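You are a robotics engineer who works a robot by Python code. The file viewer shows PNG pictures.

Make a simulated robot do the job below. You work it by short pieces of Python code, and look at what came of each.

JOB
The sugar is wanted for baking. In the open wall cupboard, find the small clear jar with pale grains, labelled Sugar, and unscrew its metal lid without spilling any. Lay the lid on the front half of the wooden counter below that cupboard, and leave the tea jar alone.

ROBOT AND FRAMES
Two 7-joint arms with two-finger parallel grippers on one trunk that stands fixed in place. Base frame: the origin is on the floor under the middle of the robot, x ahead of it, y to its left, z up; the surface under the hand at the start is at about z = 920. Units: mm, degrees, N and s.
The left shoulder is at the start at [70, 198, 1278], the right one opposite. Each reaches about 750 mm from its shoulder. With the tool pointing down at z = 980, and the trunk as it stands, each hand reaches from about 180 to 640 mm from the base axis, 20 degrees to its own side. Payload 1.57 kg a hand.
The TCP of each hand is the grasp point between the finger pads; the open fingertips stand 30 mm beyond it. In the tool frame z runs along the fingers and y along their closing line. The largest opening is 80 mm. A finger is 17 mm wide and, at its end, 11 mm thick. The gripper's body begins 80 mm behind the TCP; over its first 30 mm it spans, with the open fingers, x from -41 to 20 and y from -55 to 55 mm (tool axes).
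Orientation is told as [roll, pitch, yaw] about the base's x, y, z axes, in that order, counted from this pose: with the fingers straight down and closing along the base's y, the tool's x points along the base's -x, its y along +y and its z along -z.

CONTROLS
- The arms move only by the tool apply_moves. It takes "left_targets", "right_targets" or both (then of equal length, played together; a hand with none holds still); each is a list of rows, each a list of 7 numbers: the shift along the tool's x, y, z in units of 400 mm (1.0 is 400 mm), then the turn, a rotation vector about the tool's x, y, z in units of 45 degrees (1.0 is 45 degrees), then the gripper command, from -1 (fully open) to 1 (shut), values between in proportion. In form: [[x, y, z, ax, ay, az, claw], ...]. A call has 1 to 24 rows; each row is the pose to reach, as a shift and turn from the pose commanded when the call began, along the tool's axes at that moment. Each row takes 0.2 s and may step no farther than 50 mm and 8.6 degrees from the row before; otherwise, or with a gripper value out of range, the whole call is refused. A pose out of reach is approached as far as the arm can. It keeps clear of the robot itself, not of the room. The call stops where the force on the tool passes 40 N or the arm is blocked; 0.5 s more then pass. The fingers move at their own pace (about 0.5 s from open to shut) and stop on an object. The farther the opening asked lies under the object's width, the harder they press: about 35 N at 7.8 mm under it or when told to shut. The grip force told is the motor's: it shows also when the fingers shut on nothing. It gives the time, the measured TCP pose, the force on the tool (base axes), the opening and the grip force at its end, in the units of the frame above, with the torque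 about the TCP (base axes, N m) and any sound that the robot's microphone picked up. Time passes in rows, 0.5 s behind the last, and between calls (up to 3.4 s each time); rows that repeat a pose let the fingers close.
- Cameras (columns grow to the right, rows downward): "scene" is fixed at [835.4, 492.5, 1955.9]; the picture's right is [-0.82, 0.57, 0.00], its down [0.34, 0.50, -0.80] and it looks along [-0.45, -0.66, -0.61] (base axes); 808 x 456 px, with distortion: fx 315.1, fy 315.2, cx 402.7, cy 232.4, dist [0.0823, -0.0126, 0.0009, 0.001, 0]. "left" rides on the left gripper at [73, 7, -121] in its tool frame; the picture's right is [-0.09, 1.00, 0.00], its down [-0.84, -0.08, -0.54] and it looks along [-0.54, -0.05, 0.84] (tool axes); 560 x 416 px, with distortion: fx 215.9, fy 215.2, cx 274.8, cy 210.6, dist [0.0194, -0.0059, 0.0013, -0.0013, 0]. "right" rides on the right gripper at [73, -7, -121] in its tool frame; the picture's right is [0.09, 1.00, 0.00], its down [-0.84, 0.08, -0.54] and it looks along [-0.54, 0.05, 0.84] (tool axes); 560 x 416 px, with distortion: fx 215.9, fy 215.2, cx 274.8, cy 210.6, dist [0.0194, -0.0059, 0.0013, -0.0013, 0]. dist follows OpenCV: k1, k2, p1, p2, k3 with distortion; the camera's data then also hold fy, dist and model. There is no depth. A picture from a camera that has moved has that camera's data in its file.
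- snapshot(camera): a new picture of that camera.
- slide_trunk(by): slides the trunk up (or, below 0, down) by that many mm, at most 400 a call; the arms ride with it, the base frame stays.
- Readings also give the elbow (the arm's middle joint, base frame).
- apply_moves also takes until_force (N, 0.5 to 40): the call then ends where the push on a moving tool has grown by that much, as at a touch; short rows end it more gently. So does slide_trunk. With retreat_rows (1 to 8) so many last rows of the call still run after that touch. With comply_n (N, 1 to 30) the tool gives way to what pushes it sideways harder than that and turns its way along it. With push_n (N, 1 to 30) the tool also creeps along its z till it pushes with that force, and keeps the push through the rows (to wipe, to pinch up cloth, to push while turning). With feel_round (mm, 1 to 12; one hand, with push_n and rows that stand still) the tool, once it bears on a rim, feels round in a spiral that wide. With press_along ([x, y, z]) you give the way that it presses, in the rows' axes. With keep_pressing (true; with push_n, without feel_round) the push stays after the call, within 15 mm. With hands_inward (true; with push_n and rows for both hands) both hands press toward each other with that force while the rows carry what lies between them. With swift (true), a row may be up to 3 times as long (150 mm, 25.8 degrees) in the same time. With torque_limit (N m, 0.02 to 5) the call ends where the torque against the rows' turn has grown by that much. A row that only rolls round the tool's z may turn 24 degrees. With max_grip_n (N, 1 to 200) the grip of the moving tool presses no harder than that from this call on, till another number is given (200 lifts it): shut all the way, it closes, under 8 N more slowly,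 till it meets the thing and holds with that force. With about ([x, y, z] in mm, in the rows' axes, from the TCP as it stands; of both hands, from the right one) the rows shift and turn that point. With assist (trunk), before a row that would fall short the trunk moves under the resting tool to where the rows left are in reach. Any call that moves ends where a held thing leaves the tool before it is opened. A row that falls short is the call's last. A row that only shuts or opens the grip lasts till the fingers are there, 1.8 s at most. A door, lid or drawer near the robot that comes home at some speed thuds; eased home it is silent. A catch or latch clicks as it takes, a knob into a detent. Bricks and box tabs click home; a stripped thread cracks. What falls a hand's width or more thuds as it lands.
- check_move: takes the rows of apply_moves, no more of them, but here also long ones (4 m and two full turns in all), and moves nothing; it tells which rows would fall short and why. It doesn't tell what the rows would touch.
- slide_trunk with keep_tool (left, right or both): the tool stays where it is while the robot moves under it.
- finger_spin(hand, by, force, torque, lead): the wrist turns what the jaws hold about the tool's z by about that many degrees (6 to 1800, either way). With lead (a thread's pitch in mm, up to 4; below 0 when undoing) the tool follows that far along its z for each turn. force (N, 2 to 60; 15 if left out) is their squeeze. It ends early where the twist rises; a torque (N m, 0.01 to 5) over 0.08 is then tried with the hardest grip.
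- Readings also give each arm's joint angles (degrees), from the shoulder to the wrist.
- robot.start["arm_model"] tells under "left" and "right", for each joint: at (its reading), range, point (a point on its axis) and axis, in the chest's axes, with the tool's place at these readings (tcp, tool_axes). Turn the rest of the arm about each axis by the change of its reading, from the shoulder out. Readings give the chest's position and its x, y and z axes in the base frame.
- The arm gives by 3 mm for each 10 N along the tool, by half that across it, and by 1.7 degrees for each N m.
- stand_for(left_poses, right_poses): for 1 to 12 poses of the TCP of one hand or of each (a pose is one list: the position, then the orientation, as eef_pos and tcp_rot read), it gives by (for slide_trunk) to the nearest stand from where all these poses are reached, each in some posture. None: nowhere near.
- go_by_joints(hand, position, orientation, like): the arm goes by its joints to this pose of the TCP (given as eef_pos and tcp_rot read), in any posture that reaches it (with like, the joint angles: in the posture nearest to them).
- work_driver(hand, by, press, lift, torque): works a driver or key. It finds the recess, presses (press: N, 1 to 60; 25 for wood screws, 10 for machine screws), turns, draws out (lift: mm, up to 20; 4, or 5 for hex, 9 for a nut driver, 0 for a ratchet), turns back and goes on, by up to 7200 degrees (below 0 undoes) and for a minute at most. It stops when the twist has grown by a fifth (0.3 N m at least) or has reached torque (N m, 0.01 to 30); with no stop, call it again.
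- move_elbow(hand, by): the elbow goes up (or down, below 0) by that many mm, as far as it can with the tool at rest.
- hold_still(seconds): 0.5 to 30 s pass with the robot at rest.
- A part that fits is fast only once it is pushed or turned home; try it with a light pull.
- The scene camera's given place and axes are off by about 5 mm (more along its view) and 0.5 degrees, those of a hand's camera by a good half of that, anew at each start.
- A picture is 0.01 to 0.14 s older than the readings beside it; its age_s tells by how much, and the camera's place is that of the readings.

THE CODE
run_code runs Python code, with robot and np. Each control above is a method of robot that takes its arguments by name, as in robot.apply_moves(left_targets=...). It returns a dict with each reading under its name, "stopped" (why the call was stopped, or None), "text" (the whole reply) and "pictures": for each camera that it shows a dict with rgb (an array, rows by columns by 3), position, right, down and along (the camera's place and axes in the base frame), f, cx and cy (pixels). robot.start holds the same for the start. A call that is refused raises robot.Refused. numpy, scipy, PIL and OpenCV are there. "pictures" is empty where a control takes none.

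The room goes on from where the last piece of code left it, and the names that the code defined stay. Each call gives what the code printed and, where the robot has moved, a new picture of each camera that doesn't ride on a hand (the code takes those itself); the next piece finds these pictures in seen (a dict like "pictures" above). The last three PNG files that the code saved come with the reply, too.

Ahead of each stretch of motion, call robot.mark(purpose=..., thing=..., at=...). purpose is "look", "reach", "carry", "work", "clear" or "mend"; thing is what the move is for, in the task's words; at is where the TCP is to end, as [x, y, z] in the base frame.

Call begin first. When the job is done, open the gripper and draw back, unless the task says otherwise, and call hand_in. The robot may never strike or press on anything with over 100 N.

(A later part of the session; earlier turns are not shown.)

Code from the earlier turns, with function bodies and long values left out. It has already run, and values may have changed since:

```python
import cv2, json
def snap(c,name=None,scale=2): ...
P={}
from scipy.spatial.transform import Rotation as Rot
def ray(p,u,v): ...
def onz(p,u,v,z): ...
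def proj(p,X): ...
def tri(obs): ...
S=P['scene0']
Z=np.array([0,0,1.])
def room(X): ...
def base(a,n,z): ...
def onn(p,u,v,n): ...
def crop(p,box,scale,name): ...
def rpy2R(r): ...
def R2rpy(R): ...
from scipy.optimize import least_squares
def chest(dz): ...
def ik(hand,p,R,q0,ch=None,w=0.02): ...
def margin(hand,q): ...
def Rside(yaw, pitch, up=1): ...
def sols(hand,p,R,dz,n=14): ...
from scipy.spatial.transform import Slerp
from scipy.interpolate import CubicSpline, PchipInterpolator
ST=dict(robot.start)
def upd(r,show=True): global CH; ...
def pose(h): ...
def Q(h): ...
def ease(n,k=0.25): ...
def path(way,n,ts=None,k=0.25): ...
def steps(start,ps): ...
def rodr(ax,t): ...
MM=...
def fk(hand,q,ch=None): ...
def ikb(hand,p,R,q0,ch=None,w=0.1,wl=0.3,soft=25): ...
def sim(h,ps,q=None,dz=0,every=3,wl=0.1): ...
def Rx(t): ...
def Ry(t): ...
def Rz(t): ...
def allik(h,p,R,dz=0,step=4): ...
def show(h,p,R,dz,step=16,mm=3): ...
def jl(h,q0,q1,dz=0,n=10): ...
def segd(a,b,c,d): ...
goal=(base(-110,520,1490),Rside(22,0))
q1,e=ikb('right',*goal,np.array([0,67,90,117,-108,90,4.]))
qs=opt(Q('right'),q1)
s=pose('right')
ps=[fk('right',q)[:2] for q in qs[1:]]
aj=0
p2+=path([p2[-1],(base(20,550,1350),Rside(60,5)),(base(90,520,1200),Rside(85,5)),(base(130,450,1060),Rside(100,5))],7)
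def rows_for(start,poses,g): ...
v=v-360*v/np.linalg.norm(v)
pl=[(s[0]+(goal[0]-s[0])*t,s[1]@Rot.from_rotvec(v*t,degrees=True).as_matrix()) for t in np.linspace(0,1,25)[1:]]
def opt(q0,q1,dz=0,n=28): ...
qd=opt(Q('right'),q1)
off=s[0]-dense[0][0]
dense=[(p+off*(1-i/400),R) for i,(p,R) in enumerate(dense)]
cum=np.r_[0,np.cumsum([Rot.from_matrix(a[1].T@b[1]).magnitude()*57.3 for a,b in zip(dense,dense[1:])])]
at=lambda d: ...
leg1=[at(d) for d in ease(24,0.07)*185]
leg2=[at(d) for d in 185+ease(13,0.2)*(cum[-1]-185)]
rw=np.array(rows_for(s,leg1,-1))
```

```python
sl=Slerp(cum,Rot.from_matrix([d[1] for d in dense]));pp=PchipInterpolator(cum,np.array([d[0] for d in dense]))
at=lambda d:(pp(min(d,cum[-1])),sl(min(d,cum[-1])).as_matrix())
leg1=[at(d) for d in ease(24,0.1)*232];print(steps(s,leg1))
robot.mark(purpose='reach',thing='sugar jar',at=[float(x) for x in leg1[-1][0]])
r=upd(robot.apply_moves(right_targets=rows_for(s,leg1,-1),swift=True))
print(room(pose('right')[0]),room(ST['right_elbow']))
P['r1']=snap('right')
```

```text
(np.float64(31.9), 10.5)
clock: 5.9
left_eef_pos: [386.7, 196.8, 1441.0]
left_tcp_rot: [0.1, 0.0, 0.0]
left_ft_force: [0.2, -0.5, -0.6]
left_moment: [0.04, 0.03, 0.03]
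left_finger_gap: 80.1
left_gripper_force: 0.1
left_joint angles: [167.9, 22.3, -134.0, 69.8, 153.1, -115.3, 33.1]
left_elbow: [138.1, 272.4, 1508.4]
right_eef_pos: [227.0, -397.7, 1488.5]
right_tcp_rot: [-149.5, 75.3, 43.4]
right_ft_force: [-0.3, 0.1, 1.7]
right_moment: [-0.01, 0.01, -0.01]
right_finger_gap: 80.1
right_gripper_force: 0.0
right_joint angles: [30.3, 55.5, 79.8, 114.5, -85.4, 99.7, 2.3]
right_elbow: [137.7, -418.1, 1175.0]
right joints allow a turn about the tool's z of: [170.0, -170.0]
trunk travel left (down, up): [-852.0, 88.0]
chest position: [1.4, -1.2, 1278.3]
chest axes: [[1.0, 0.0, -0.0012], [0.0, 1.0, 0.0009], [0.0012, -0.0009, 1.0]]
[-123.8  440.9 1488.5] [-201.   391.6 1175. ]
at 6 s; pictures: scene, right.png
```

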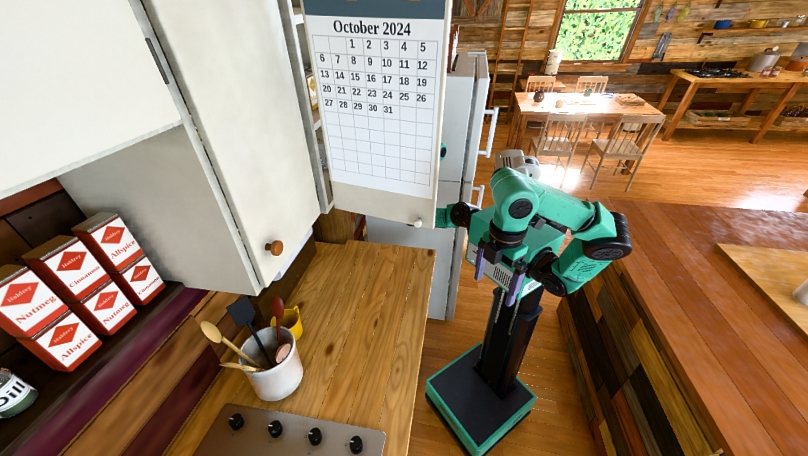

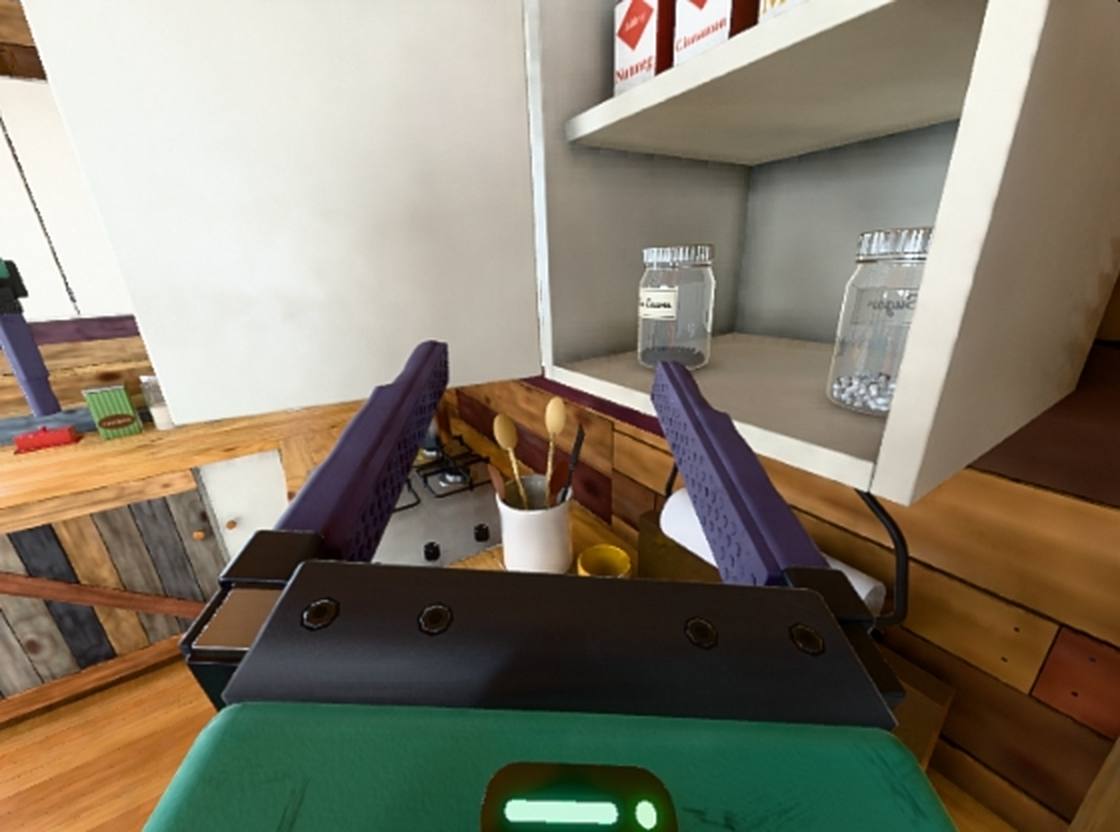

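```python
R1=P['r1']
def T(*obs):
    X,e=tri([(p,u/2-.25,v/2-.25) for p,u,v in obs]);return room(X),e
print('door corner',T((S,868,457),(R1,175,425)))
print('carcass corner',T((S,653,427),(R1,543,377)))
print('shelf',T((S,630,262),(R1,567,142)))
for z in (1395,1405):
    print('right corner',room(onz(R1,910/2,506/2,z)),room(onz(R1,870/2,491/2,z)),'left',room(onz(R1,553/2,380/2,z)),'back',room(onz(R1,1075/2,390/2,z)))
for n_ in (625,635):
    print('floor top',room(onn(R1,875/2,463/2,n_)),room(onn(R1,553/2,365/2,n_)),'shelf',room(onn(R1,568/2,142/2,n_+20)))
for z in (1415,1425):
    print('sugar',room(onz(R1,868/2,398/2,z)),'tea',room(onz(R1,675/2,362/2,z)))
crop(R1,(300,100,500,260),6,'c.png')
```

```text
door corner (array([ 208.9,  288.6, 1420.1]), [0.8, 0.8])
carcass corner (array([ 180.2,  622.3, 1410.6]), [2.6, 2.6])
shelf (array([ 138.1,  634.7, 1643.3]), [7.9, 7.9])
right corner [-164.2  649.3 1395. ] [-144.   650.4 1395. ] left [ 203.2  649.2 1395. ] back [-167.  1012.9 1395. ]
right corner [-169.5  628.7 1405. ] [-150.8  629.8 1405. ] left [ 171.2  628.7 1405. ] back [-172.  966. 1405.]
floor top [-151.6  625.  1424. ] [ 164.2  625.  1424.4] shelf [ 153.7  645.  1639.2]
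floor top [-148.3  635.  1419.8] [ 179.8  635.  1420.2] shelf [ 167.8  655.  1643. ]
sugar [ -86.4  775.4 1415. ] tea [ 112.2  764.8 1415. ]
sugar [ -99.2  740.7 1425. ] tea [  82.5  731.  1425. ]
at 6 s; pictures: c.png
```

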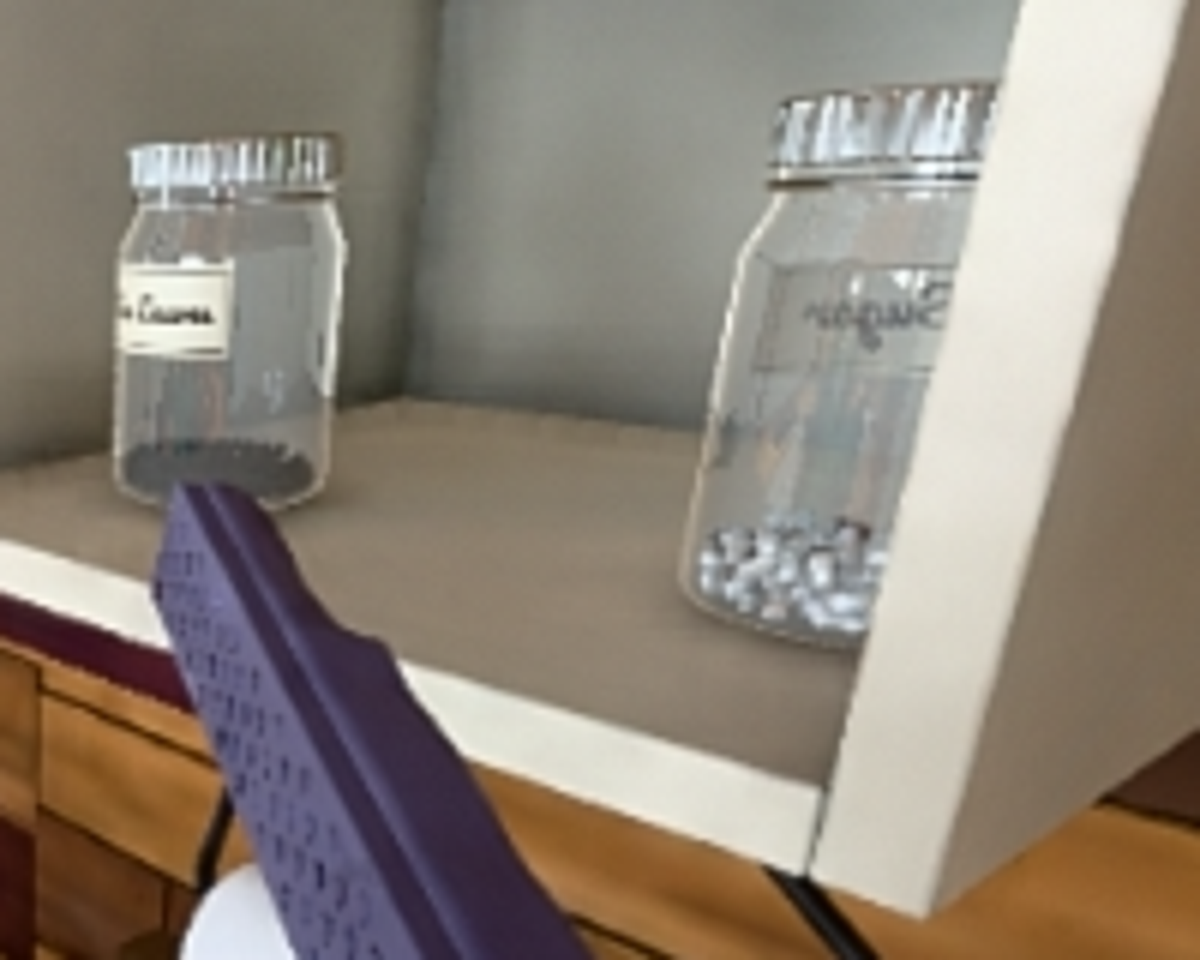

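```python
s=pose('right')
for yaw in (-8,-15):
    Rg=Rside(yaw,0);J=base(-100,735,1485)
    pre=(J-Rg[:,2]*175+Z*5,Rg)
    leg=path([s,(base(-105,510,1490),Rside(22,-3)),pre],14);print(steps(s,leg))
    p2=path([pre,(J,Rg)],3)+path([(J,Rg),(J-Rg[:,2]*170+Z*12,Rg)],3)
    p2+=path([p2[-1],(base(-10,550,1370),Rside(45,0)),(base(80,520,1200),Rside(85,0)),(base(130,450,1060),Rside(100,0))],10)
    sim('right',leg[1::2]+p2,every=1)
    print(robot.check_move(right_targets=rows_for(s,leg[1::2]+p2,-1))['text'])
```

```text
(np.float64(12.0), 6.0)
0 tcp [-122.  451. 1489.] q [ 27.  57.  81. 116. -89.  98.   2.] m 17 e 0 elb [-213.  385. 1178.] wr [-285.  324. 1448.]
1 tcp [-118.  471. 1489.] q [ 22.  59.  82. 119. -97.  97.   3.] m 18 e 0 elb [-225.  380. 1182.] wr [-257.  316. 1460.]
2 tcp [-111.  493. 1490.] q [  17.   62.   81.  123. -107.   95.    6.] m 20 e 0 elb [-237.  375. 1192.] wr [-219.  313. 1471.]
3 tcp [-103.  514. 1490.] q [  12.   67.   78.  127. -119.   95.   12.] m 17 e 0 elb [-249.  372. 1208.] wr [-174.  317. 1480.]
4 tcp [ -93.  535. 1490.] q [   7.   74.   74.  129. -132.   97.   23.] m 15 e 0 elb [-260.  372. 1236.] wr [-121.  327. 1484.]
5 tcp [ -82.  553. 1490.] q [   2.   83.   69.  128. -142.  102.   34.] m 13 e 0 elb [-265.  372. 1276.] wr [ -71.  343. 1488.]
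6 tcp [ -76.  562. 1490.] q [  -1.   89.   66.  126. -146.  104.   40.] m 11 e 0 elb [-263.  373. 1299.] wr [ -46.  354. 1490.]
7 tcp [ -83.  613. 1489.] q [  -4.   87.   64.  118. -149.   94.   38.] m 15 e 0 elb [-262.  374. 1290.] wr [ -54.  405. 1489.]
8 tcp [ -93.  683. 1486.] q [  -8.   89.   60.  105. -151.   80.   39.] m 13 e 0 elb [-259.  376. 1298.] wr [ -64.  475. 1486.]
9 tcp [-100.  735. 1485.] q [ -11.   94.   57.   92. -150.   70.   40.] m 14 e 0 elb [-253.  379. 1316.] wr [ -71.  527. 1485.]
10 tcp [ -93.  685. 1489.] q [  -8.   90.   60.  104. -151.   80.   39.] m 13 e 0 elb [-259.  376. 1300.] wr [ -64.  477. 1489.]
11 tcp [ -83.  617. 1493.] q [  -5.   88.   65.  117. -149.   94.   38.] m 15 e 0 elb [-262.  374. 1295.] wr [ -54.  409. 1493.]
12 tcp [ -76.  567. 1497.] q [  -2.   90.   67.  124. -145.  103.   39.] m 12 e 0 elb [-263.  372. 1305.] wr [ -47.  359. 1497.]
13 tcp [ -72.  566. 1489.] q [  -2.   85.   69.  126. -142.   99.   36.] m 16 e 0 elb [-265.  372. 1283.] wr [ -63.  356. 1489.]
14 tcp [ -62.  564. 1470.] q [  -1.   75.   71.  129. -135.   92.   30.] m 15 e 0 elb [-264.  369. 1240.] wr [ -90.  356. 1470.]
15 tcp [ -44.  559. 1435.] q [  -1.   60.   72.  131. -124.   81.   17.] m 13 e 0 elb [-252.  355. 1177.] wr [-125.  366. 1435.]
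16 tcp [ -22.  553. 1392.] q [  -2.   46.   70.  130. -110.   73.   -0.] m 14 e 0 elb [-230.  331. 1123.] wr [-150.  387. 1393.]
17 tcp [   4.  546. 1344.] q [ -2.  34.  64. 126. -97.  70. -21.] m 18 e 0 elb [-202.  304. 1084.] wr [-162.  419. 1344.]
18 tcp [  40.  537. 1281.] q [ -2.  23.  55. 119. -88.  73. -42.] m 25 e 0 elb [-172.  278. 1057.] wr [-154.  457. 1281.]
19 tcp [  75.  523. 1211.] q [ -2.  17.  46. 109. -81.  80. -60.] m 35 e 0 elb [-150.  262. 1045.] wr [-133.  496. 1211.]
20 tcp [ 104.  496. 1140.] q [ -4.  11.  40. 102. -80.  84. -75.] m 31 e 0 elb [-137.  237. 1036.] wr [-106.  502. 1140.]
21 tcp [ 121.  467. 1088.] q [ -7.   7.  36.  97. -80.  87. -85.] m 28 e 0 elb [-132.  215. 1032.] wr [ -87.  493. 1088.]
22 tcp [ 130.  450. 1060.] q [ -8.   5.  34.  94. -81.  88. -90.] m 27 e 0 elb [-130.  206. 1030.] wr [ -77.  486. 1060.]
every row is in reach
(np.float64(14.1), 6.6)
0 tcp [-123.  452. 1489.] q [ 26.  57.  81. 116. -89.  98.   2.] m 17 e 0 elb [-214.  385. 1178.] wr [-284.  324. 1449.]
1 tcp [-118.  475. 1489.] q [ 22.  59.  81. 119. -98.  96.   3.] m 19 e 0 elb [-226.  379. 1183.] wr [-254.  317. 1462.]
2 tcp [-110.  498. 1490.] q [  16.   63.   80.  124. -110.   95.    7.] m 20 e 0 elb [-240.  375. 1195.] wr [-210.  314. 1474.]
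3 tcp [ -99.  520. 1490.] q [  11.   69.   77.  128. -123.   96.   15.] m 16 e 0 elb [-253.  372. 1215.] wr [-156.  318. 1481.]
4 tcp [ -83.  541. 1490.] q [   5.   79.   71.  130. -137.  100.   30.] m 14 e 0 elb [-263.  372. 1256.] wr [ -92.  331. 1485.]
5 tcp [ -65.  558. 1490.] q [  -1.   93.   64.  126. -146.  106.   44.] m 9 e 0 elb [-261.  372. 1315.] wr [ -31.  351. 1488.]
6 tcp [ -55.  566. 1490.] q [  -4.  101.   60.  122. -148.  109.   51.] m 6 e 0 elb [-252.  371. 1347.] wr [  -0.  363. 1490.]
7 tcp [ -68.  616. 1489.] q [  -4.   97.   57.  115. -152.  100.   48.] m 12 e 0 elb [-254.  375. 1331.] wr [ -14.  413. 1489.]
8 tcp [ -87.  685. 1486.] q [  -7.   97.   53.  103. -154.   86.   47.] m 10 e 0 elb [-252.  377. 1329.] wr [ -32.  482. 1486.]
9 tcp [-100.  735. 1485.] q [ -10.  100.   51.   91. -154.   75.   49.] m 10 e 0 elb [-245.  379. 1341.] wr [ -46.  532. 1485.]
10 tcp [ -87.  686. 1489.] q [  -5.   98.   51.  102. -154.   86.   48.] m 10 e 0 elb [-252.  376. 1332.] wr [ -33.  483. 1489.]
11 tcp [ -69.  620. 1493.] q [  -0.   99.   52.  114. -151.   99.   49.] m 13 e 0 elb [-254.  372. 1337.] wr [ -15.  417. 1493.]
12 tcp [ -56.  571. 1497.] q [   3.  103.   53.  120. -146.  107.   52.] m 8 e 0 elb [-254.  365. 1356.] wr [  -2.  368. 1497.]
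13 tcp [ -55.  570. 1491.] q [   6.   96.   53.  123. -145.  104.   47.] m 11 e 0 elb [-260.  369. 1329.] wr [ -21.  363. 1491.]
14 tcp [ -51.  568. 1476.] q [   8.   83.   58.  128. -142.   97.   37.] m 16 e 0 elb [-260.  376. 1272.] wr [ -57.  358. 1476.]
15 tcp [ -40.  562. 1443.] q [   7.   64.   64.  132. -131.   87.   22.] m 12 e 0 elb [-245.  370. 1194.] wr [-102.  362. 1444.]
16 tcp [ -24.  556. 1403.] q [   4.   48.   67.  131. -117.   78.    4.] m 13 e 0 elb [-220.  346. 1130.] wr [-139.  380. 1403.]
17 tcp [  -4.  548. 1357.] q [   3.   34.   65.  127. -102.   75.  -17.] m 17 e 0 elb [-191.  319. 1087.] wr [-163.  410. 1357.]
18 tcp [  31.  539. 1294.] q [  2.  22.  58. 121. -92.  76. -38.] m 23 e 0 elb [-159.  288. 1057.] wr [-159.  450. 1294.]
19 tcp [  71.  525. 1219.] q [  2.  15.  49. 110. -85.  82. -58.] m 33 e 0 elb [-135.  265. 1043.] wr [-136.  491. 1219.]
20 tcp [ 102.  498. 1144.] q [ -1.   9.  43. 102. -83.  87. -73.] m 28 e 0 elb [-123.  238. 1034.] wr [-108.  503. 1144.]
21 tcp [ 121.  468. 1090.] q [ -5.   4.  39.  97. -84.  90. -84.] m 25 e 0 elb [-118.  215. 1030.] wr [ -88.  493. 1090.]
22 tcp [ 130.  450. 1060.] q [ -7.   3.  36.  94. -84.  91. -90.] m 24 e 0 elb [-118.  204. 1029.] wr [ -77.  486. 1060.]
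every row is in reach
at 6 s; pictures: scene
```

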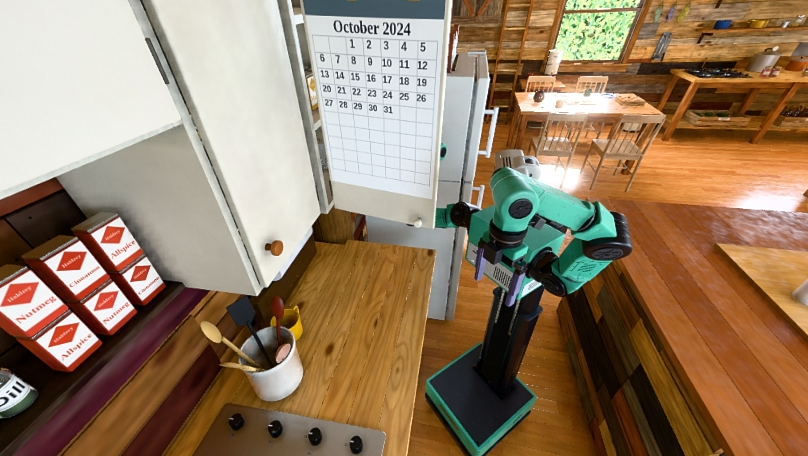

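```python
Rg=Rside(-8,0);J=base(-100,735,1485)
pre=(J-Rg[:,2]*170+Z*3,Rg)
leg=path([s,(base(-105,510,1490),Rside(22,-3)),pre],12);print(steps(s,leg))
robot.mark(purpose='reach',thing='sugar jar',at=[float(x) for x in pre[0]])
r=upd(robot.apply_moves(right_targets=rows_for(s,leg,-1)))
print(room(pose('right')[0]),room(ST['right_elbow']))
P['r2']=snap('right');crop(P['r2'],(190,30,370,210),6,'c.png')
```

```text
(np.float64(14.9), 7.1)
clock: 8.6
left_eef_pos: [386.9, 197.3, 1440.9]
left_tcp_rot: [0.1, 0.0, 0.0]
left_ft_force: [-0.1, 0.4, 0.2]
left_moment: [0.02, -0.04, -0.02]
left_finger_gap: 80.1
left_gripper_force: 0.1
left_joint angles: [168.0, 22.4, -134.0, 69.9, 153.2, -115.2, 33.2]
left_elbow: [137.8, 276.8, 1507.8]
right_eef_pos: [351.0, -451.5, 1487.7]
right_tcp_rot: [-160.8, 89.7, -33.5]
right_ft_force: [0.7, 0.0, -0.3]
right_moment: [0.0, -0.04, 0.01]
right_finger_gap: 80.1
right_gripper_force: 0.0
right_joint angles: [7.6, 88.0, 57.7, 126.2, -146.6, 104.1, 39.1]
right_elbow: [81.3, -449.5, 1293.5]
right joints allow a turn about the tool's z of: [130.0, -210.0]
trunk travel left (down, up): [-852.0, 88.0]
chest position: [1.9, -0.8, 1278.3]
chest axes: [[1.0, 0.0, -0.0017], [0.0, 1.0, 0.0006], [0.0017, -0.0006, 1.0]]
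[ -75.   566.9 1487.7] [-263.   373.5 1293.5]
at 9 s; pictures: scene, right.png, c.png
```

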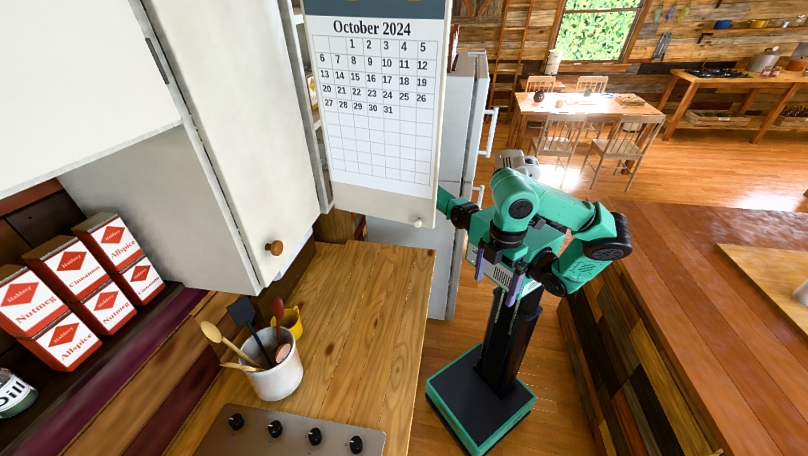

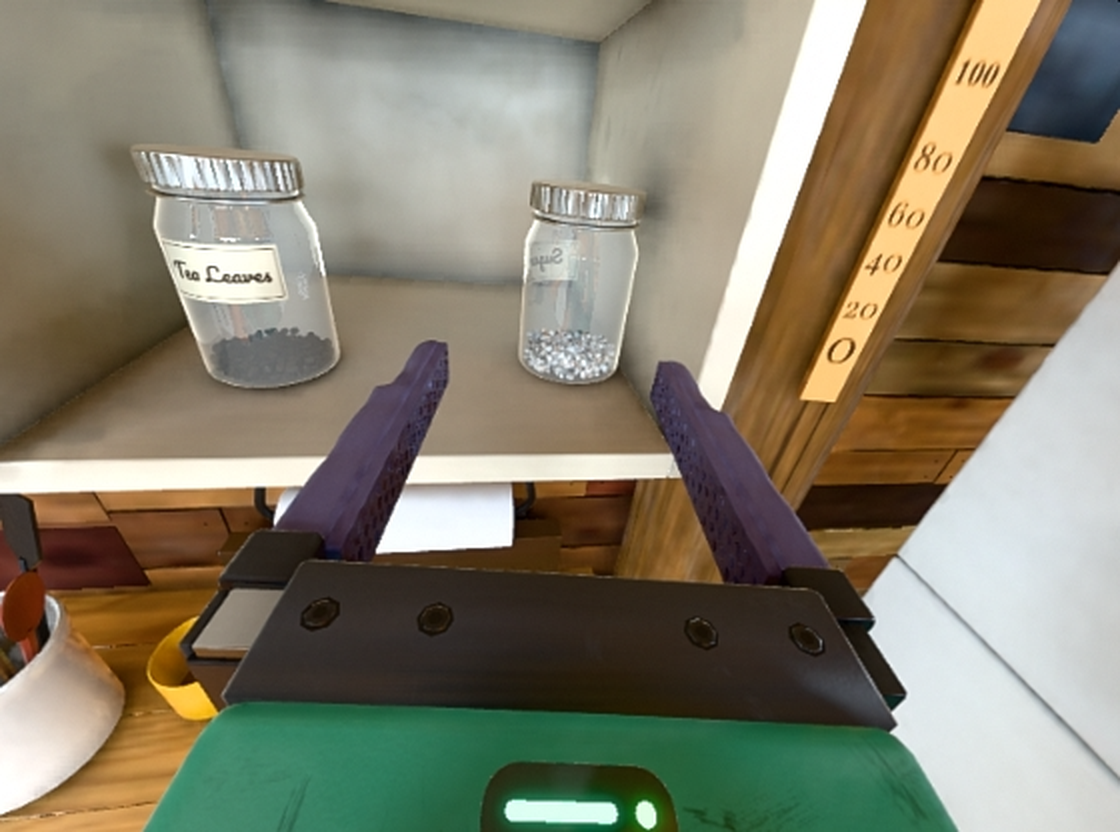

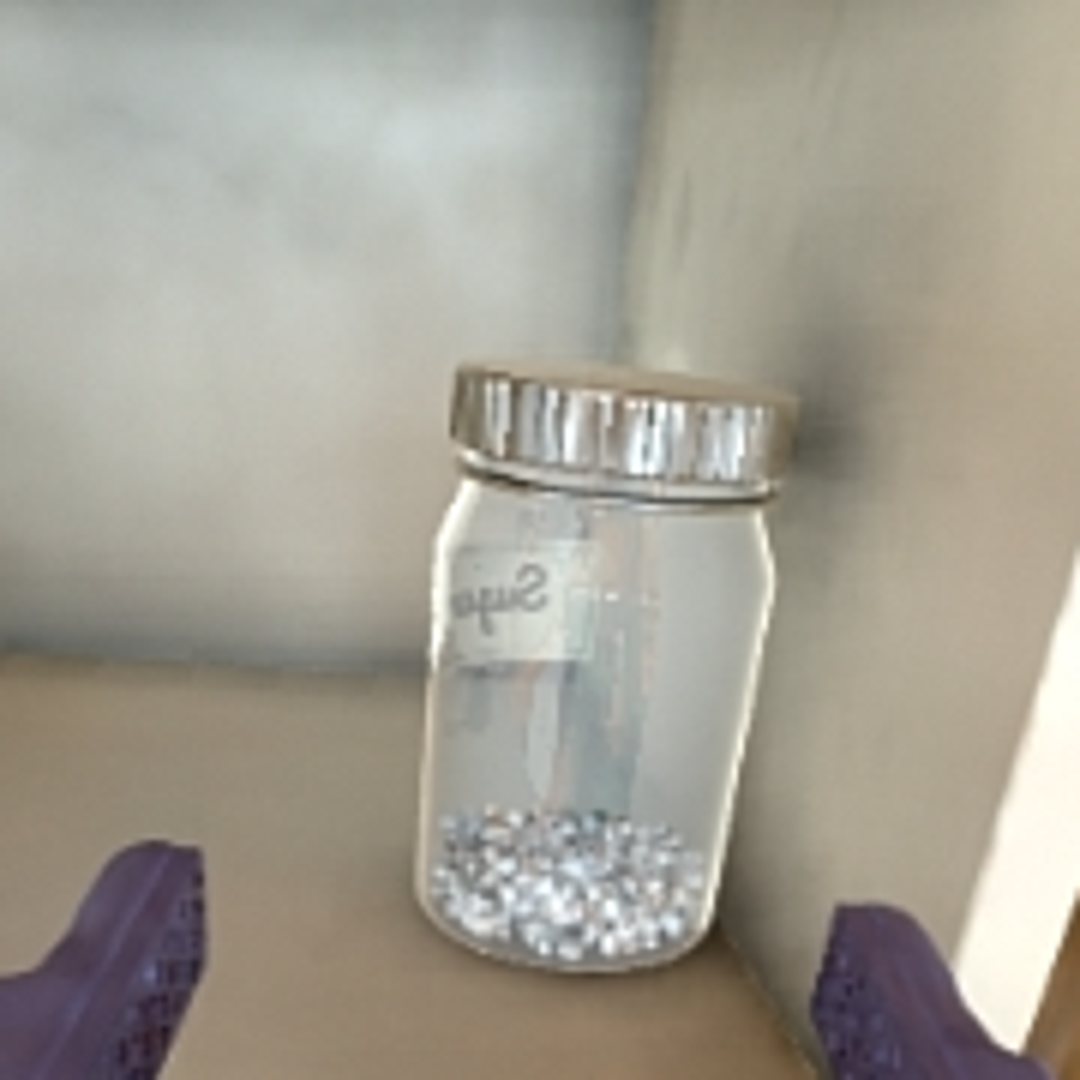

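```python
R2=P['r2']
c2=lambda u,v:(R2,190+u/6-.5,30+v/6-.5)
c1=lambda u,v:(R1,300+u/6-.5,100+v/6-.5)
h2=lambda p,u,v:(p,u/2-.25,v/2-.25)
def circ(obs):
    M=[];b=[]
    for (p,u,v),sg in obs:
        o,d=ray(p,u,v);n=np.array([-d[1],d[0]]);n/=np.linalg.norm(n);M.append([*n,sg]);b.append(n@o[:2])
    x=np.linalg.lstsq(np.array(M),np.array(b),rcond=None)[0];return room([x[0],x[1],0])[:2],round(2*x[2],1),np.array(M)@x-b
print('body',circ([(c2(428,600),1),(c2(414,870),1),(c2(773,600),-1),(c2(719,900),-1),(c1(722,300),1),(c1(680,560),1)]))
print('lid',circ([(c2(451,405),1),(c2(794,435),-1),(c1(773,135),1)]))
print('tea',circ([(c1(116,300),1),(c1(343,300),-1),(h2(R2,178,295),1),(h2(R2,331,295),-1)]))
print('back top-left corner',T((R1,751,165),(R2,205,0)),'back floor',T((R1,735,333),(R2,258,270)))
print('right wall bottom',T((R1,870,491),(R2,668,477)),T((R1,875,463),(R2,672,454)))
for z in (1420,1424,1428):
    print(z,'front edge',[room(onz(*h2(R2,u,v),z))[:2] for u,v in ((0,462),(320,457),(660,454))],[room(onz(*h2(R1,u,v),z))[:2] for u,v in ((553,365),(875,463))])
    print('   wall foot',[room(onz(*o,z))[:2] for o in (c2(725,940),c2(810,1075),c2(605,690))],'jar front',room(onz(*c2(570,974),z)))
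print('wall inner edge',[room(onn(*h2(R2,u,v),625)) for u,v in ((815,0),(760,185),(702,390))],[room(onn(*h2(R1,u,v),625)) for u,v in ((989,0),(932,230),(875,463))])
print('fingertips', [pose('right')[1].T@(( lambda o,d:o+d*((pose('right')[0]+pose('right')[1][:,2]*30-o)@pose('right')[1][:,2])/(d@pose('right')[1][:,2]))(*ray(*o))-pose('right')[0]) for o in (c2(200,847),c2(207,880),c2(836,906),c2(830,940),c2(140,843),c2(895,908))])
```

```text
body (array([-114.2,  723.7]), np.float64(71.5), array([ 0. , -0. , -0.4,  0.4, -0.7,  0.7]))
lid (array([-114.5,  724.6]), np.float64(66.9), array([ 0., -0.,  0.]))
tea (array([ 67.8, 708.2]), np.float64(70.6), array([-0.4,  0.3,  0.4, -0.3]))
back top-left corner (array([ 141.3,  910. , 1630.5]), [5.1, 5.1]) back floor (array([ 185.8,  979.6, 1416.3]), [1.3, 1.3])
right wall bottom (array([-154.7,  617.8, 1411.6]), [0.6, 0.6]) (array([-153.6,  618.7, 1427.2]), [0.3, 0.3])
1420 front edge [array([155.6, 630.7]), array([ 25.6, 630.4]), array([-152.3,  628.8])] [array([183.3, 636.6]), array([-148. ,  635.1])]
   wall foot [array([-158.9,  731.1]), array([-159.4,  666.9]), array([-173. ,  953.5])] jar front [-115.2  711.4 1420. ]
1424 front edge [array([149.7, 625.4]), array([ 23.5, 625.2]), array([-149.4,  623.6])] [array([168.4, 627. ]), array([-151.1,  625.5])]
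   wall foot [array([-155.9,  722.9]), array([-156.3,  660.6]), array([-169.5,  939. ])] jar front [-113.3  703.8 1424. ]
1428 front edge [array([143.8, 620.1]), array([ 21.3, 619.9]), array([-146.6,  618.3])] [array([153.4, 617.4]), array([-154.3,  616. ])]
   wall foot [array([-152.8,  714.8]), array([-153.2,  654.3]), array([-166. ,  924.5])] jar front [-111.5  696.2 1428. ]
wall inner edge [array([-159.1,  625. , 1607.1]), array([-159.9,  625. , 1554.5]), array([-163.1,  625. , 1463.3])] [array([-151.9,  625. , 1619.6]), array([-151.3,  625. , 1539.2]), array([-151.3,  625. , 1424.2])]
fingertips [array([  6.9, -40.2,  30. ]), array([  2.5, -39.5,  30. ]), array([ 6.3, 41. , 30. ]), array([ 1.5, 41.3, 30. ]), array([  6.8, -47.6,  30. ]), array([ 6.7, 48.6, 30. ])]
at 9 s; pictures: none, as the robot has not moved
```

```python
J0=base(-114.3,724,0)
def oncyl(o,c,r,near=True):
    o,d=ray(*o);e=o[:2]-c[:2];a=d[:2]@d[:2];b=e@d[:2];disc=max(0,b*b-a*(e@e-r*r));return o+d*(-b+(-1 if near else 1)*np.sqrt(disc))/a
print('lid top',room(oncyl(c2(620,397),J0,33)),'lid bottom',room(oncyl(c2(612,478),J0,33)),'shoulder',room(oncyl(c2(774,585),J0,30)),room(oncyl(c1(900,88),J0,33)),room(oncyl(c1(900,166),J0,33)))
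for o in (c2(597,545),c2(587,658),c1(757,260)):
    x=room(oncyl(o,J0,35,False)-J0);print('label edge azimuth',np.degrees(np.arctan2(x[0],x[1])).round(),x[2])
s=pose('right');FL=1429
for pitch in (4,8):
    Rg=Rside(-6,pitch)
    tip=lambda a,n,h:(base(a,n,FL+h)-Rg@np.array([0,40,30.]),Rg)   # inner corner of the wall-side fingertip
    print(room(Rg[:,1]))
    Jg=base(-96,740,FL+60)
    way=[tip(-132,640,35),tip(-140,690,23),tip(-140,700,23),tip(-122,716,23),(Jg,Rg),(Jg+base(12,-80,12),Rg),(Jg+base(25,-170,12),Rg)]
    way+=path([way[-1],(base(-10,545,1390),Rside(45,pitch)),(base(80,510,1200),Rside(85,pitch)),(base(120,440,1060),Rside(100,pitch))],8)
    sim('right',way,every=1)
    print(robot.check_move(right_targets=rows_for(s,way,-1))['text'])
    for w in way[1:5]: print([room(w[0]+w[1]@np.array(c)).round() for c in ([-41,-55,-80],[-41,55,-80],[0,51,30],[0,55,-10],[100,0,-100])])
```

```text
lid top [-106.3  692.  1542. ] lid bottom [-106.6  691.9 1529.4] shoulder [-147.3  712.1 1509.5] [-113.8  691.  1542.8] [-116.7  691.1 1528.4]
label edge azimuth -9.0 1506.8132827418458
label edge azimuth -11.0 1481.2981925525992
label edge azimuth 87.0 1507.8842730926956
[-1.  -0.1  0. ]
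0 tcp [ -89.  614. 1466.] q [   5.   82.   57.  120. -148.   96.   34.] m 16 e 0 elb [-260.  376. 1267.] wr [ -67.  406. 1481.]
1 tcp [ -97.  664. 1454.] q [   2.   80.   55.  112. -150.   86.   33.] m 14 e 0 elb [-259.  376. 1260.] wr [ -75.  456. 1469.]
2 tcp [ -97.  674. 1454.] q [   0.   82.   55.  110. -150.   84.   34.] m 14 e 0 elb [-259.  376. 1264.] wr [ -75.  466. 1469.]
3 tcp [ -79.  690. 1454.] q [  -2.   88.   52.  105. -149.   81.   40.] m 15 e 0 elb [-258.  377. 1289.] wr [ -57.  482. 1469.]
4 tcp [ -96.  740. 1489.] q [  -6.   98.   52.   86. -143.   69.   38.] m 21 e 0 elb [-250.  377. 1334.] wr [ -74.  532. 1504.]
5 tcp [ -84.  660. 1501.] q [  -0.   94.   56.  103. -144.   86.   37.] m 20 e 0 elb [-258.  374. 1318.] wr [ -62.  452. 1516.]
6 tcp [ -71.  570. 1501.] q [   5.   94.   60.  119. -140.  103.   40.] m 12 e 0 elb [-262.  370. 1321.] wr [ -49.  362. 1516.]
7 tcp [ -66.  568. 1493.] q [   7.   87.   62.  121. -136.   99.   34.] m 16 e 0 elb [-263.  373. 1293.] wr [ -71.  358. 1508.]
8 tcp [ -51.  561. 1467.] q [   8.   74.   65.  124. -127.   91.   23.] m 20 e 0 elb [-256.  375. 1235.] wr [-109.  360. 1482.]
9 tcp [ -26.  551. 1420.] q [   7.   56.   67.  126. -113.   83.    6.] m 18 e 0 elb [-231.  362. 1161.] wr [-145.  379. 1435.]
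10 tcp [   6.  540. 1359.] q [   5.   39.   63.  125. -100.   79.  -15.] m 19 e 0 elb [-197.  333. 1101.] wr [-162.  415. 1374.]
11 tcp [  52.  525. 1268.] q [  2.  22.  54. 119. -90.  80. -41.] m 25 e 0 elb [-157.  285. 1056.] wr [-147.  460. 1283.]
12 tcp [  89.  501. 1173.] q [ -2.  12.  45. 108. -85.  87. -64.] m 28 e 0 elb [-136.  249. 1038.] wr [-120.  493. 1188.]
13 tcp [ 111.  463. 1098.] q [ -7.   6.  40. 103. -85.  90. -79.] m 25 e 0 elb [-129.  212. 1031.] wr [ -97.  485. 1113.]
14 tcp [ 120.  440. 1060.] q [-10.   3.  37.  99. -85.  91. -87.] m 24 e 0 elb [-130.  196. 1030.] wr [ -86.  476. 1075.]
every row is in reach
[array([ -34.,  588., 1419.]), array([-143.,  576., 1419.]), array([-151.,  689., 1452.]), array([-151.,  649., 1455.]), array([ -87.,  572., 1561.])]
[array([ -34.,  598., 1419.]), array([-143.,  586., 1419.]), array([-151.,  699., 1452.]), array([-151.,  659., 1455.]), array([ -87.,  582., 1561.])]
[array([ -16.,  614., 1419.]), array([-125.,  602., 1419.]), array([-133.,  715., 1452.]), array([-133.,  675., 1455.]), array([ -69.,  598., 1561.])]
[array([ -33.,  664., 1454.]), array([-142.,  652., 1454.]), array([-150.,  764., 1487.]), array([-150.,  724., 1490.]), array([ -86.,  648., 1596.])]
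[-1.  -0.1  0. ]
0 tcp [ -89.  615. 1468.] q [   6.   86.   56.  116. -143.   98.   35.] m 17 e 0 elb [-261.  376. 1285.] wr [ -67.  408. 1497.]
1 tcp [ -97.  665. 1456.] q [   3.   84.   54.  108. -146.   88.   33.] m 18 e 0 elb [-259.  377. 1278.] wr [ -75.  458. 1485.]
2 tcp [ -97.  675. 1456.] q [   2.   85.   53.  106. -146.   86.   34.] m 18 e 0 elb [-259.  377. 1282.] wr [ -75.  468. 1485.]
3 tcp [ -79.  691. 1456.] q [  -1.   91.   50.  101. -144.   82.   39.] m 20 e 0 elb [-257.  377. 1306.] wr [ -57.  484. 1485.]
4 tcp [ -96.  740. 1489.] q [  -6.  102.   51.   82. -138.   71.   36.] m 26 e 0 elb [-246.  376. 1348.] wr [ -74.  533. 1518.]
5 tcp [ -84.  660. 1501.] q [   1.   97.   55.   99. -139.   88.   37.] m 25 e 0 elb [-256.  372. 1333.] wr [ -62.  453. 1530.]
6 tcp [ -71.  570. 1501.] q [   7.   97.   58.  115. -136.  105.   40.] m 10 e 0 elb [-261.  366. 1335.] wr [ -49.  363. 1530.]
7 tcp [ -66.  568. 1493.] q [   9.   91.   60.  117. -132.  101.   35.] m 14 e 0 elb [-263.  371. 1309.] wr [ -71.  360. 1523.]
8 tcp [ -51.  561. 1467.] q [  10.   77.   63.  121. -124.   94.   24.] m 21 e 0 elb [-258.  376. 1251.] wr [-109.  362. 1497.]
9 tcp [ -26.  551. 1420.] q [   9.   60.   65.  124. -112.   88.    7.] m 20 e 0 elb [-235.  369. 1177.] wr [-144.  381. 1449.]
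10 tcp [   6.  540. 1359.] q [   7.   43.   62.  123. -100.   84.  -13.] m 21 e 0 elb [-202.  344. 1114.] wr [-161.  415. 1389.]
11 tcp [  52.  525. 1268.] q [  2.  25.  54. 119. -92.  83. -38.] m 25 e 0 elb [-165.  296. 1063.] wr [-146.  460. 1297.]
12 tcp [  89.  501. 1173.] q [ -2.  15.  45. 109. -87.  88. -61.] m 27 e 0 elb [-144.  257. 1042.] wr [-119.  493. 1202.]
13 tcp [ 111.  463. 1098.] q [ -8.   8.  40. 104. -87.  90. -77.] m 25 e 0 elb [-137.  217. 1033.] wr [ -96.  485. 1127.]
14 tcp [ 120.  440. 1060.] q [-10.   5.  37. 101. -88.  91. -84.] m 24 e 0 elb [-136.  200. 1031.] wr [ -85.  476. 1089.]
every row is in reach
[array([ -34.,  586., 1427.]), array([-143.,  574., 1427.]), array([-151.,  689., 1452.]), array([-151.,  649., 1458.]), array([ -88.,  580., 1569.])]
[array([ -34.,  596., 1427.]), array([-143.,  584., 1427.]), array([-151.,  699., 1452.]), array([-151.,  659., 1458.]), array([ -88.,  590., 1569.])]
[array([ -16.,  612., 1427.]), array([-125.,  600., 1427.]), array([-133.,  715., 1452.]), array([-133.,  675., 1458.]), array([ -70.,  606., 1569.])]
[array([ -32.,  661., 1460.]), array([-142.,  650., 1460.]), array([-150.,  764., 1485.]), array([-150.,  724., 1490.]), array([ -87.,  655., 1602.])]
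at 9 s; pictures: scene
```

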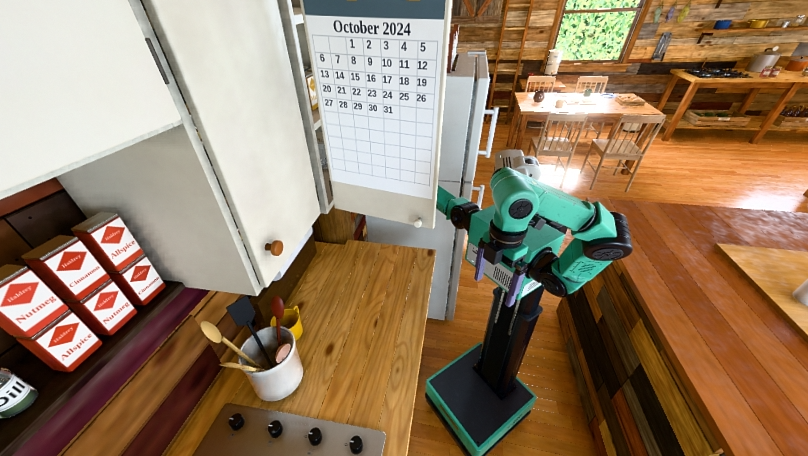

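```python
def intool(h,o,x=None,z=None,ps=None):
    p,R=ps or pose(h);o,d=ray(*o);o=R.T@(o-p);d=R.T@d
    return o+d*((x-o[0])/d[0] if x is not None else (z-o[2])/d[2])
for uv in ((686,365),(705,400),(727,413),(770,480),(832,568),(872,620),(905,695),(415,346),(395,382),(375,388),(275,528),(222,575),(180,645)):
    print(uv,[intool('right',h2(R2,*uv),x=x) for x in (-4,2,8,14)])
crop(R2,(300,160,480,340),6,'c.png')
```

```text
(686, 365) [array([-4. , 60.7, 52.4]), array([ 2. , 55.4, 38.7]), array([ 8. , 50.2, 25.1]), array([14. , 44.9, 11.5])]
(705, 400) [array([-4. , 59.7, 21. ]), array([ 2. , 54.5,  9.8]), array([ 8. , 49.3, -1.4]), array([ 14. ,  44.2, -12.6])]
(727, 413) [array([-4. , 65.2, 12.3]), array([ 2. , 59.6,  1.8]), array([ 8. , 54. , -8.7]), array([ 14. ,  48.4, -19.2])]
(770, 480) [array([ -4. ,  64.9, -25.2]), array([  2. ,  59.3, -32.8]), array([  8. ,  53.8, -40.4]), array([ 14. ,  48.2, -48. ])]
(832, 568) [array([ -4. ,  66. , -56.3]), array([  2. ,  60.3, -61.4]), array([  8. ,  54.7, -66.6]), array([ 14. ,  49. , -71.8])]
(872, 620) [array([ -4. ,  67.2, -69.1]), array([  2. ,  61.4, -73.3]), array([  8. ,  55.7, -77.5]), array([ 14. ,  49.9, -81.7])]
(905, 695) [array([ -4. ,  63.8, -83.7]), array([  2. ,  58.3, -86.7]), array([  8. ,  52.8, -89.8]), array([ 14. ,  47.3, -92.8])]
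(415, 346) [array([ -4. , -57.3,  48.1]), array([  2. , -53.3,  34.8]), array([  8. , -49.4,  21.5]), array([ 14. , -45.5,   8.2])]
(395, 382) [array([ -4. , -55.8,  15.5]), array([  2. , -52. ,   4.8]), array([  8. , -48.2,  -6. ]), array([ 14. , -44.4, -16.8])]
(375, 388) [array([ -4. , -61. ,  10.1]), array([  2. , -56.8,  -0.2]), array([  8. , -52.6, -10.6]), array([ 14. , -48.4, -20.9])]
(275, 528) [array([ -4. , -60.7, -54.9]), array([  2. , -56.5, -60.2]), array([  8. , -52.3, -65.4]), array([ 14. , -48.1, -70.7])]
(222, 575) [array([ -4. , -64.1, -67.4]), array([  2. , -59.6, -71.7]), array([  8. , -55.2, -76. ]), array([ 14. , -50.7, -80.3])]
(180, 645) [array([ -4. , -62.3, -81.2]), array([  2. , -58. , -84.5]), array([  8. , -53.6, -87.7]), array([ 14. , -49.3, -90.9])]
at 9 s; pictures: c.png
```

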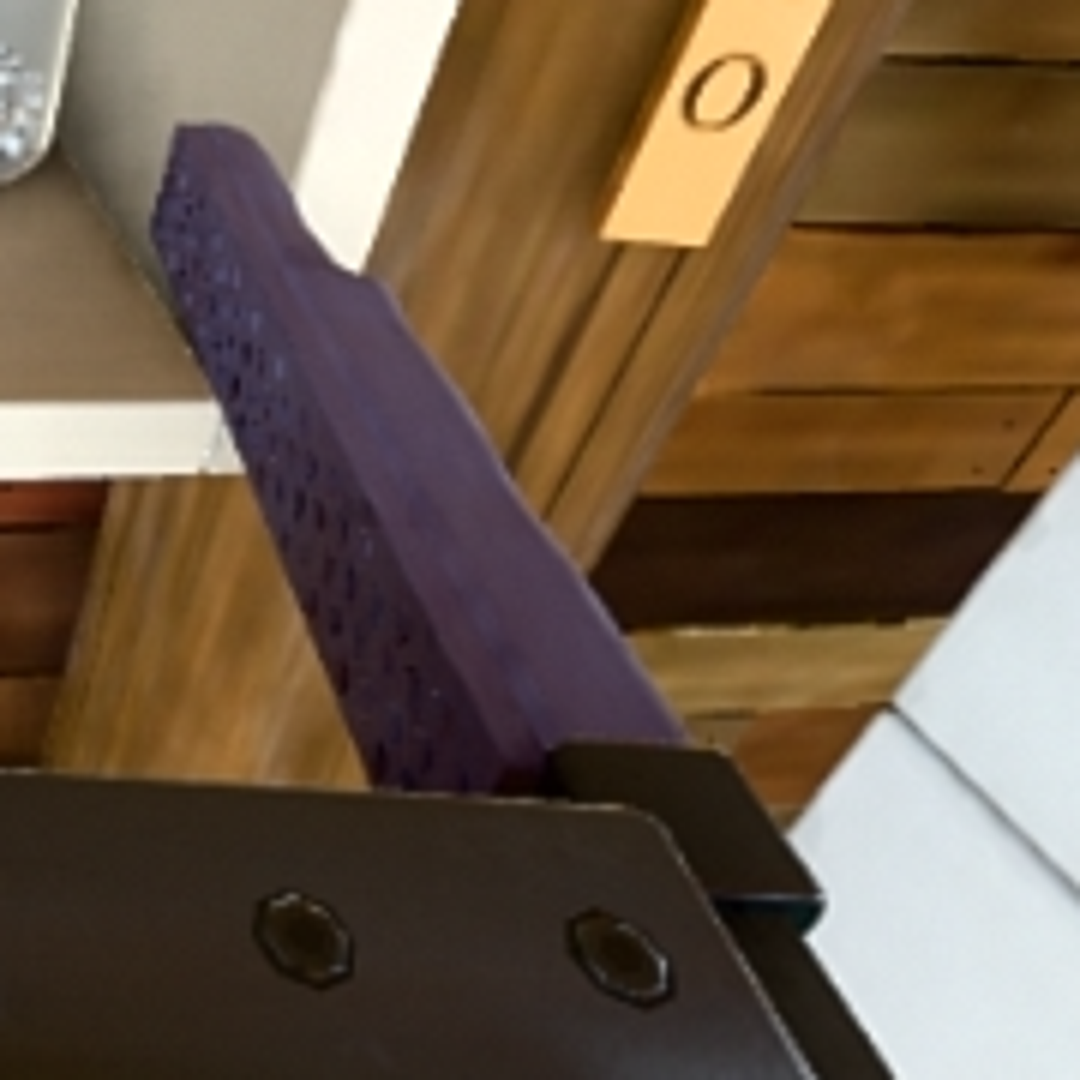

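```python
CMD={'right':pre,'left':pose('left')}
def go(h,ps,g,show=False,**kw):
    print('steps',steps(CMD[h],ps))
    r=upd(robot.apply_moves(**{h+'_targets':rows_for(CMD[h],ps,g)},**kw),show)
    CMD[h]=ps[-1] if not r['stopped'] else pose(h)
    rep(h,r);return r
def rep(h,r):
    p,R=pose(h)
    print(h,'stopped:',r['stopped'],'| tcp',room(p),'err',room(p-CMD[h][0]),'rot err',room(Rot.from_matrix(R@CMD[h][1].T).as_rotvec(degrees=True)),'F',room(r[h+'_ft_force']),'M',r[h+'_moment'],'gap',r[h+'_finger_gap'],'grip',r[h+'_gripper_force'],'q',Q(h),'elb',room(r[h+'_elbow']))
    ex=[l for l in r['text'].split('\n') if not l.startswith(('left_','right_','chest','trunk','clock'))]
    if ex: print(ex)
Rg=Rside(-7,7)
tip=lambda a,n,h:(base(a,n,FL+h)-Rg@np.array([0,40,30.]),Rg)
ps=path([CMD['right'],tip(-132,640,40),tip(-140,692,24)],9,k=0.35)
robot.mark(purpose='reach',thing='sugar jar',at=[float(x) for x in ps[-1][0]])
r=go('right',ps,-1)
P['r3']=snap('right');crop(P['r3'],(190,40,400,250),5,'c.png')
```

```text
steps (np.float64(16.6), 2.2)
right stopped: None | tcp [ -96.   666.4 1456.6] err [ 0.7 -0.9 -0.1] rot err [-0.   0.  -0.1] F [0.1 0.8 1.2] M [-0.01, -0.01, 0.01] gap 80.1 grip 0.0 q [   4.5   84.4   52.   108.9 -147.8   88.4   34.3] elb [-260.6  377.5 1278.3]
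["right joints allow a turn about the tool's z of: [150.0, -200.0]"]
at 11 s; pictures: scene, right.png, c.png
```

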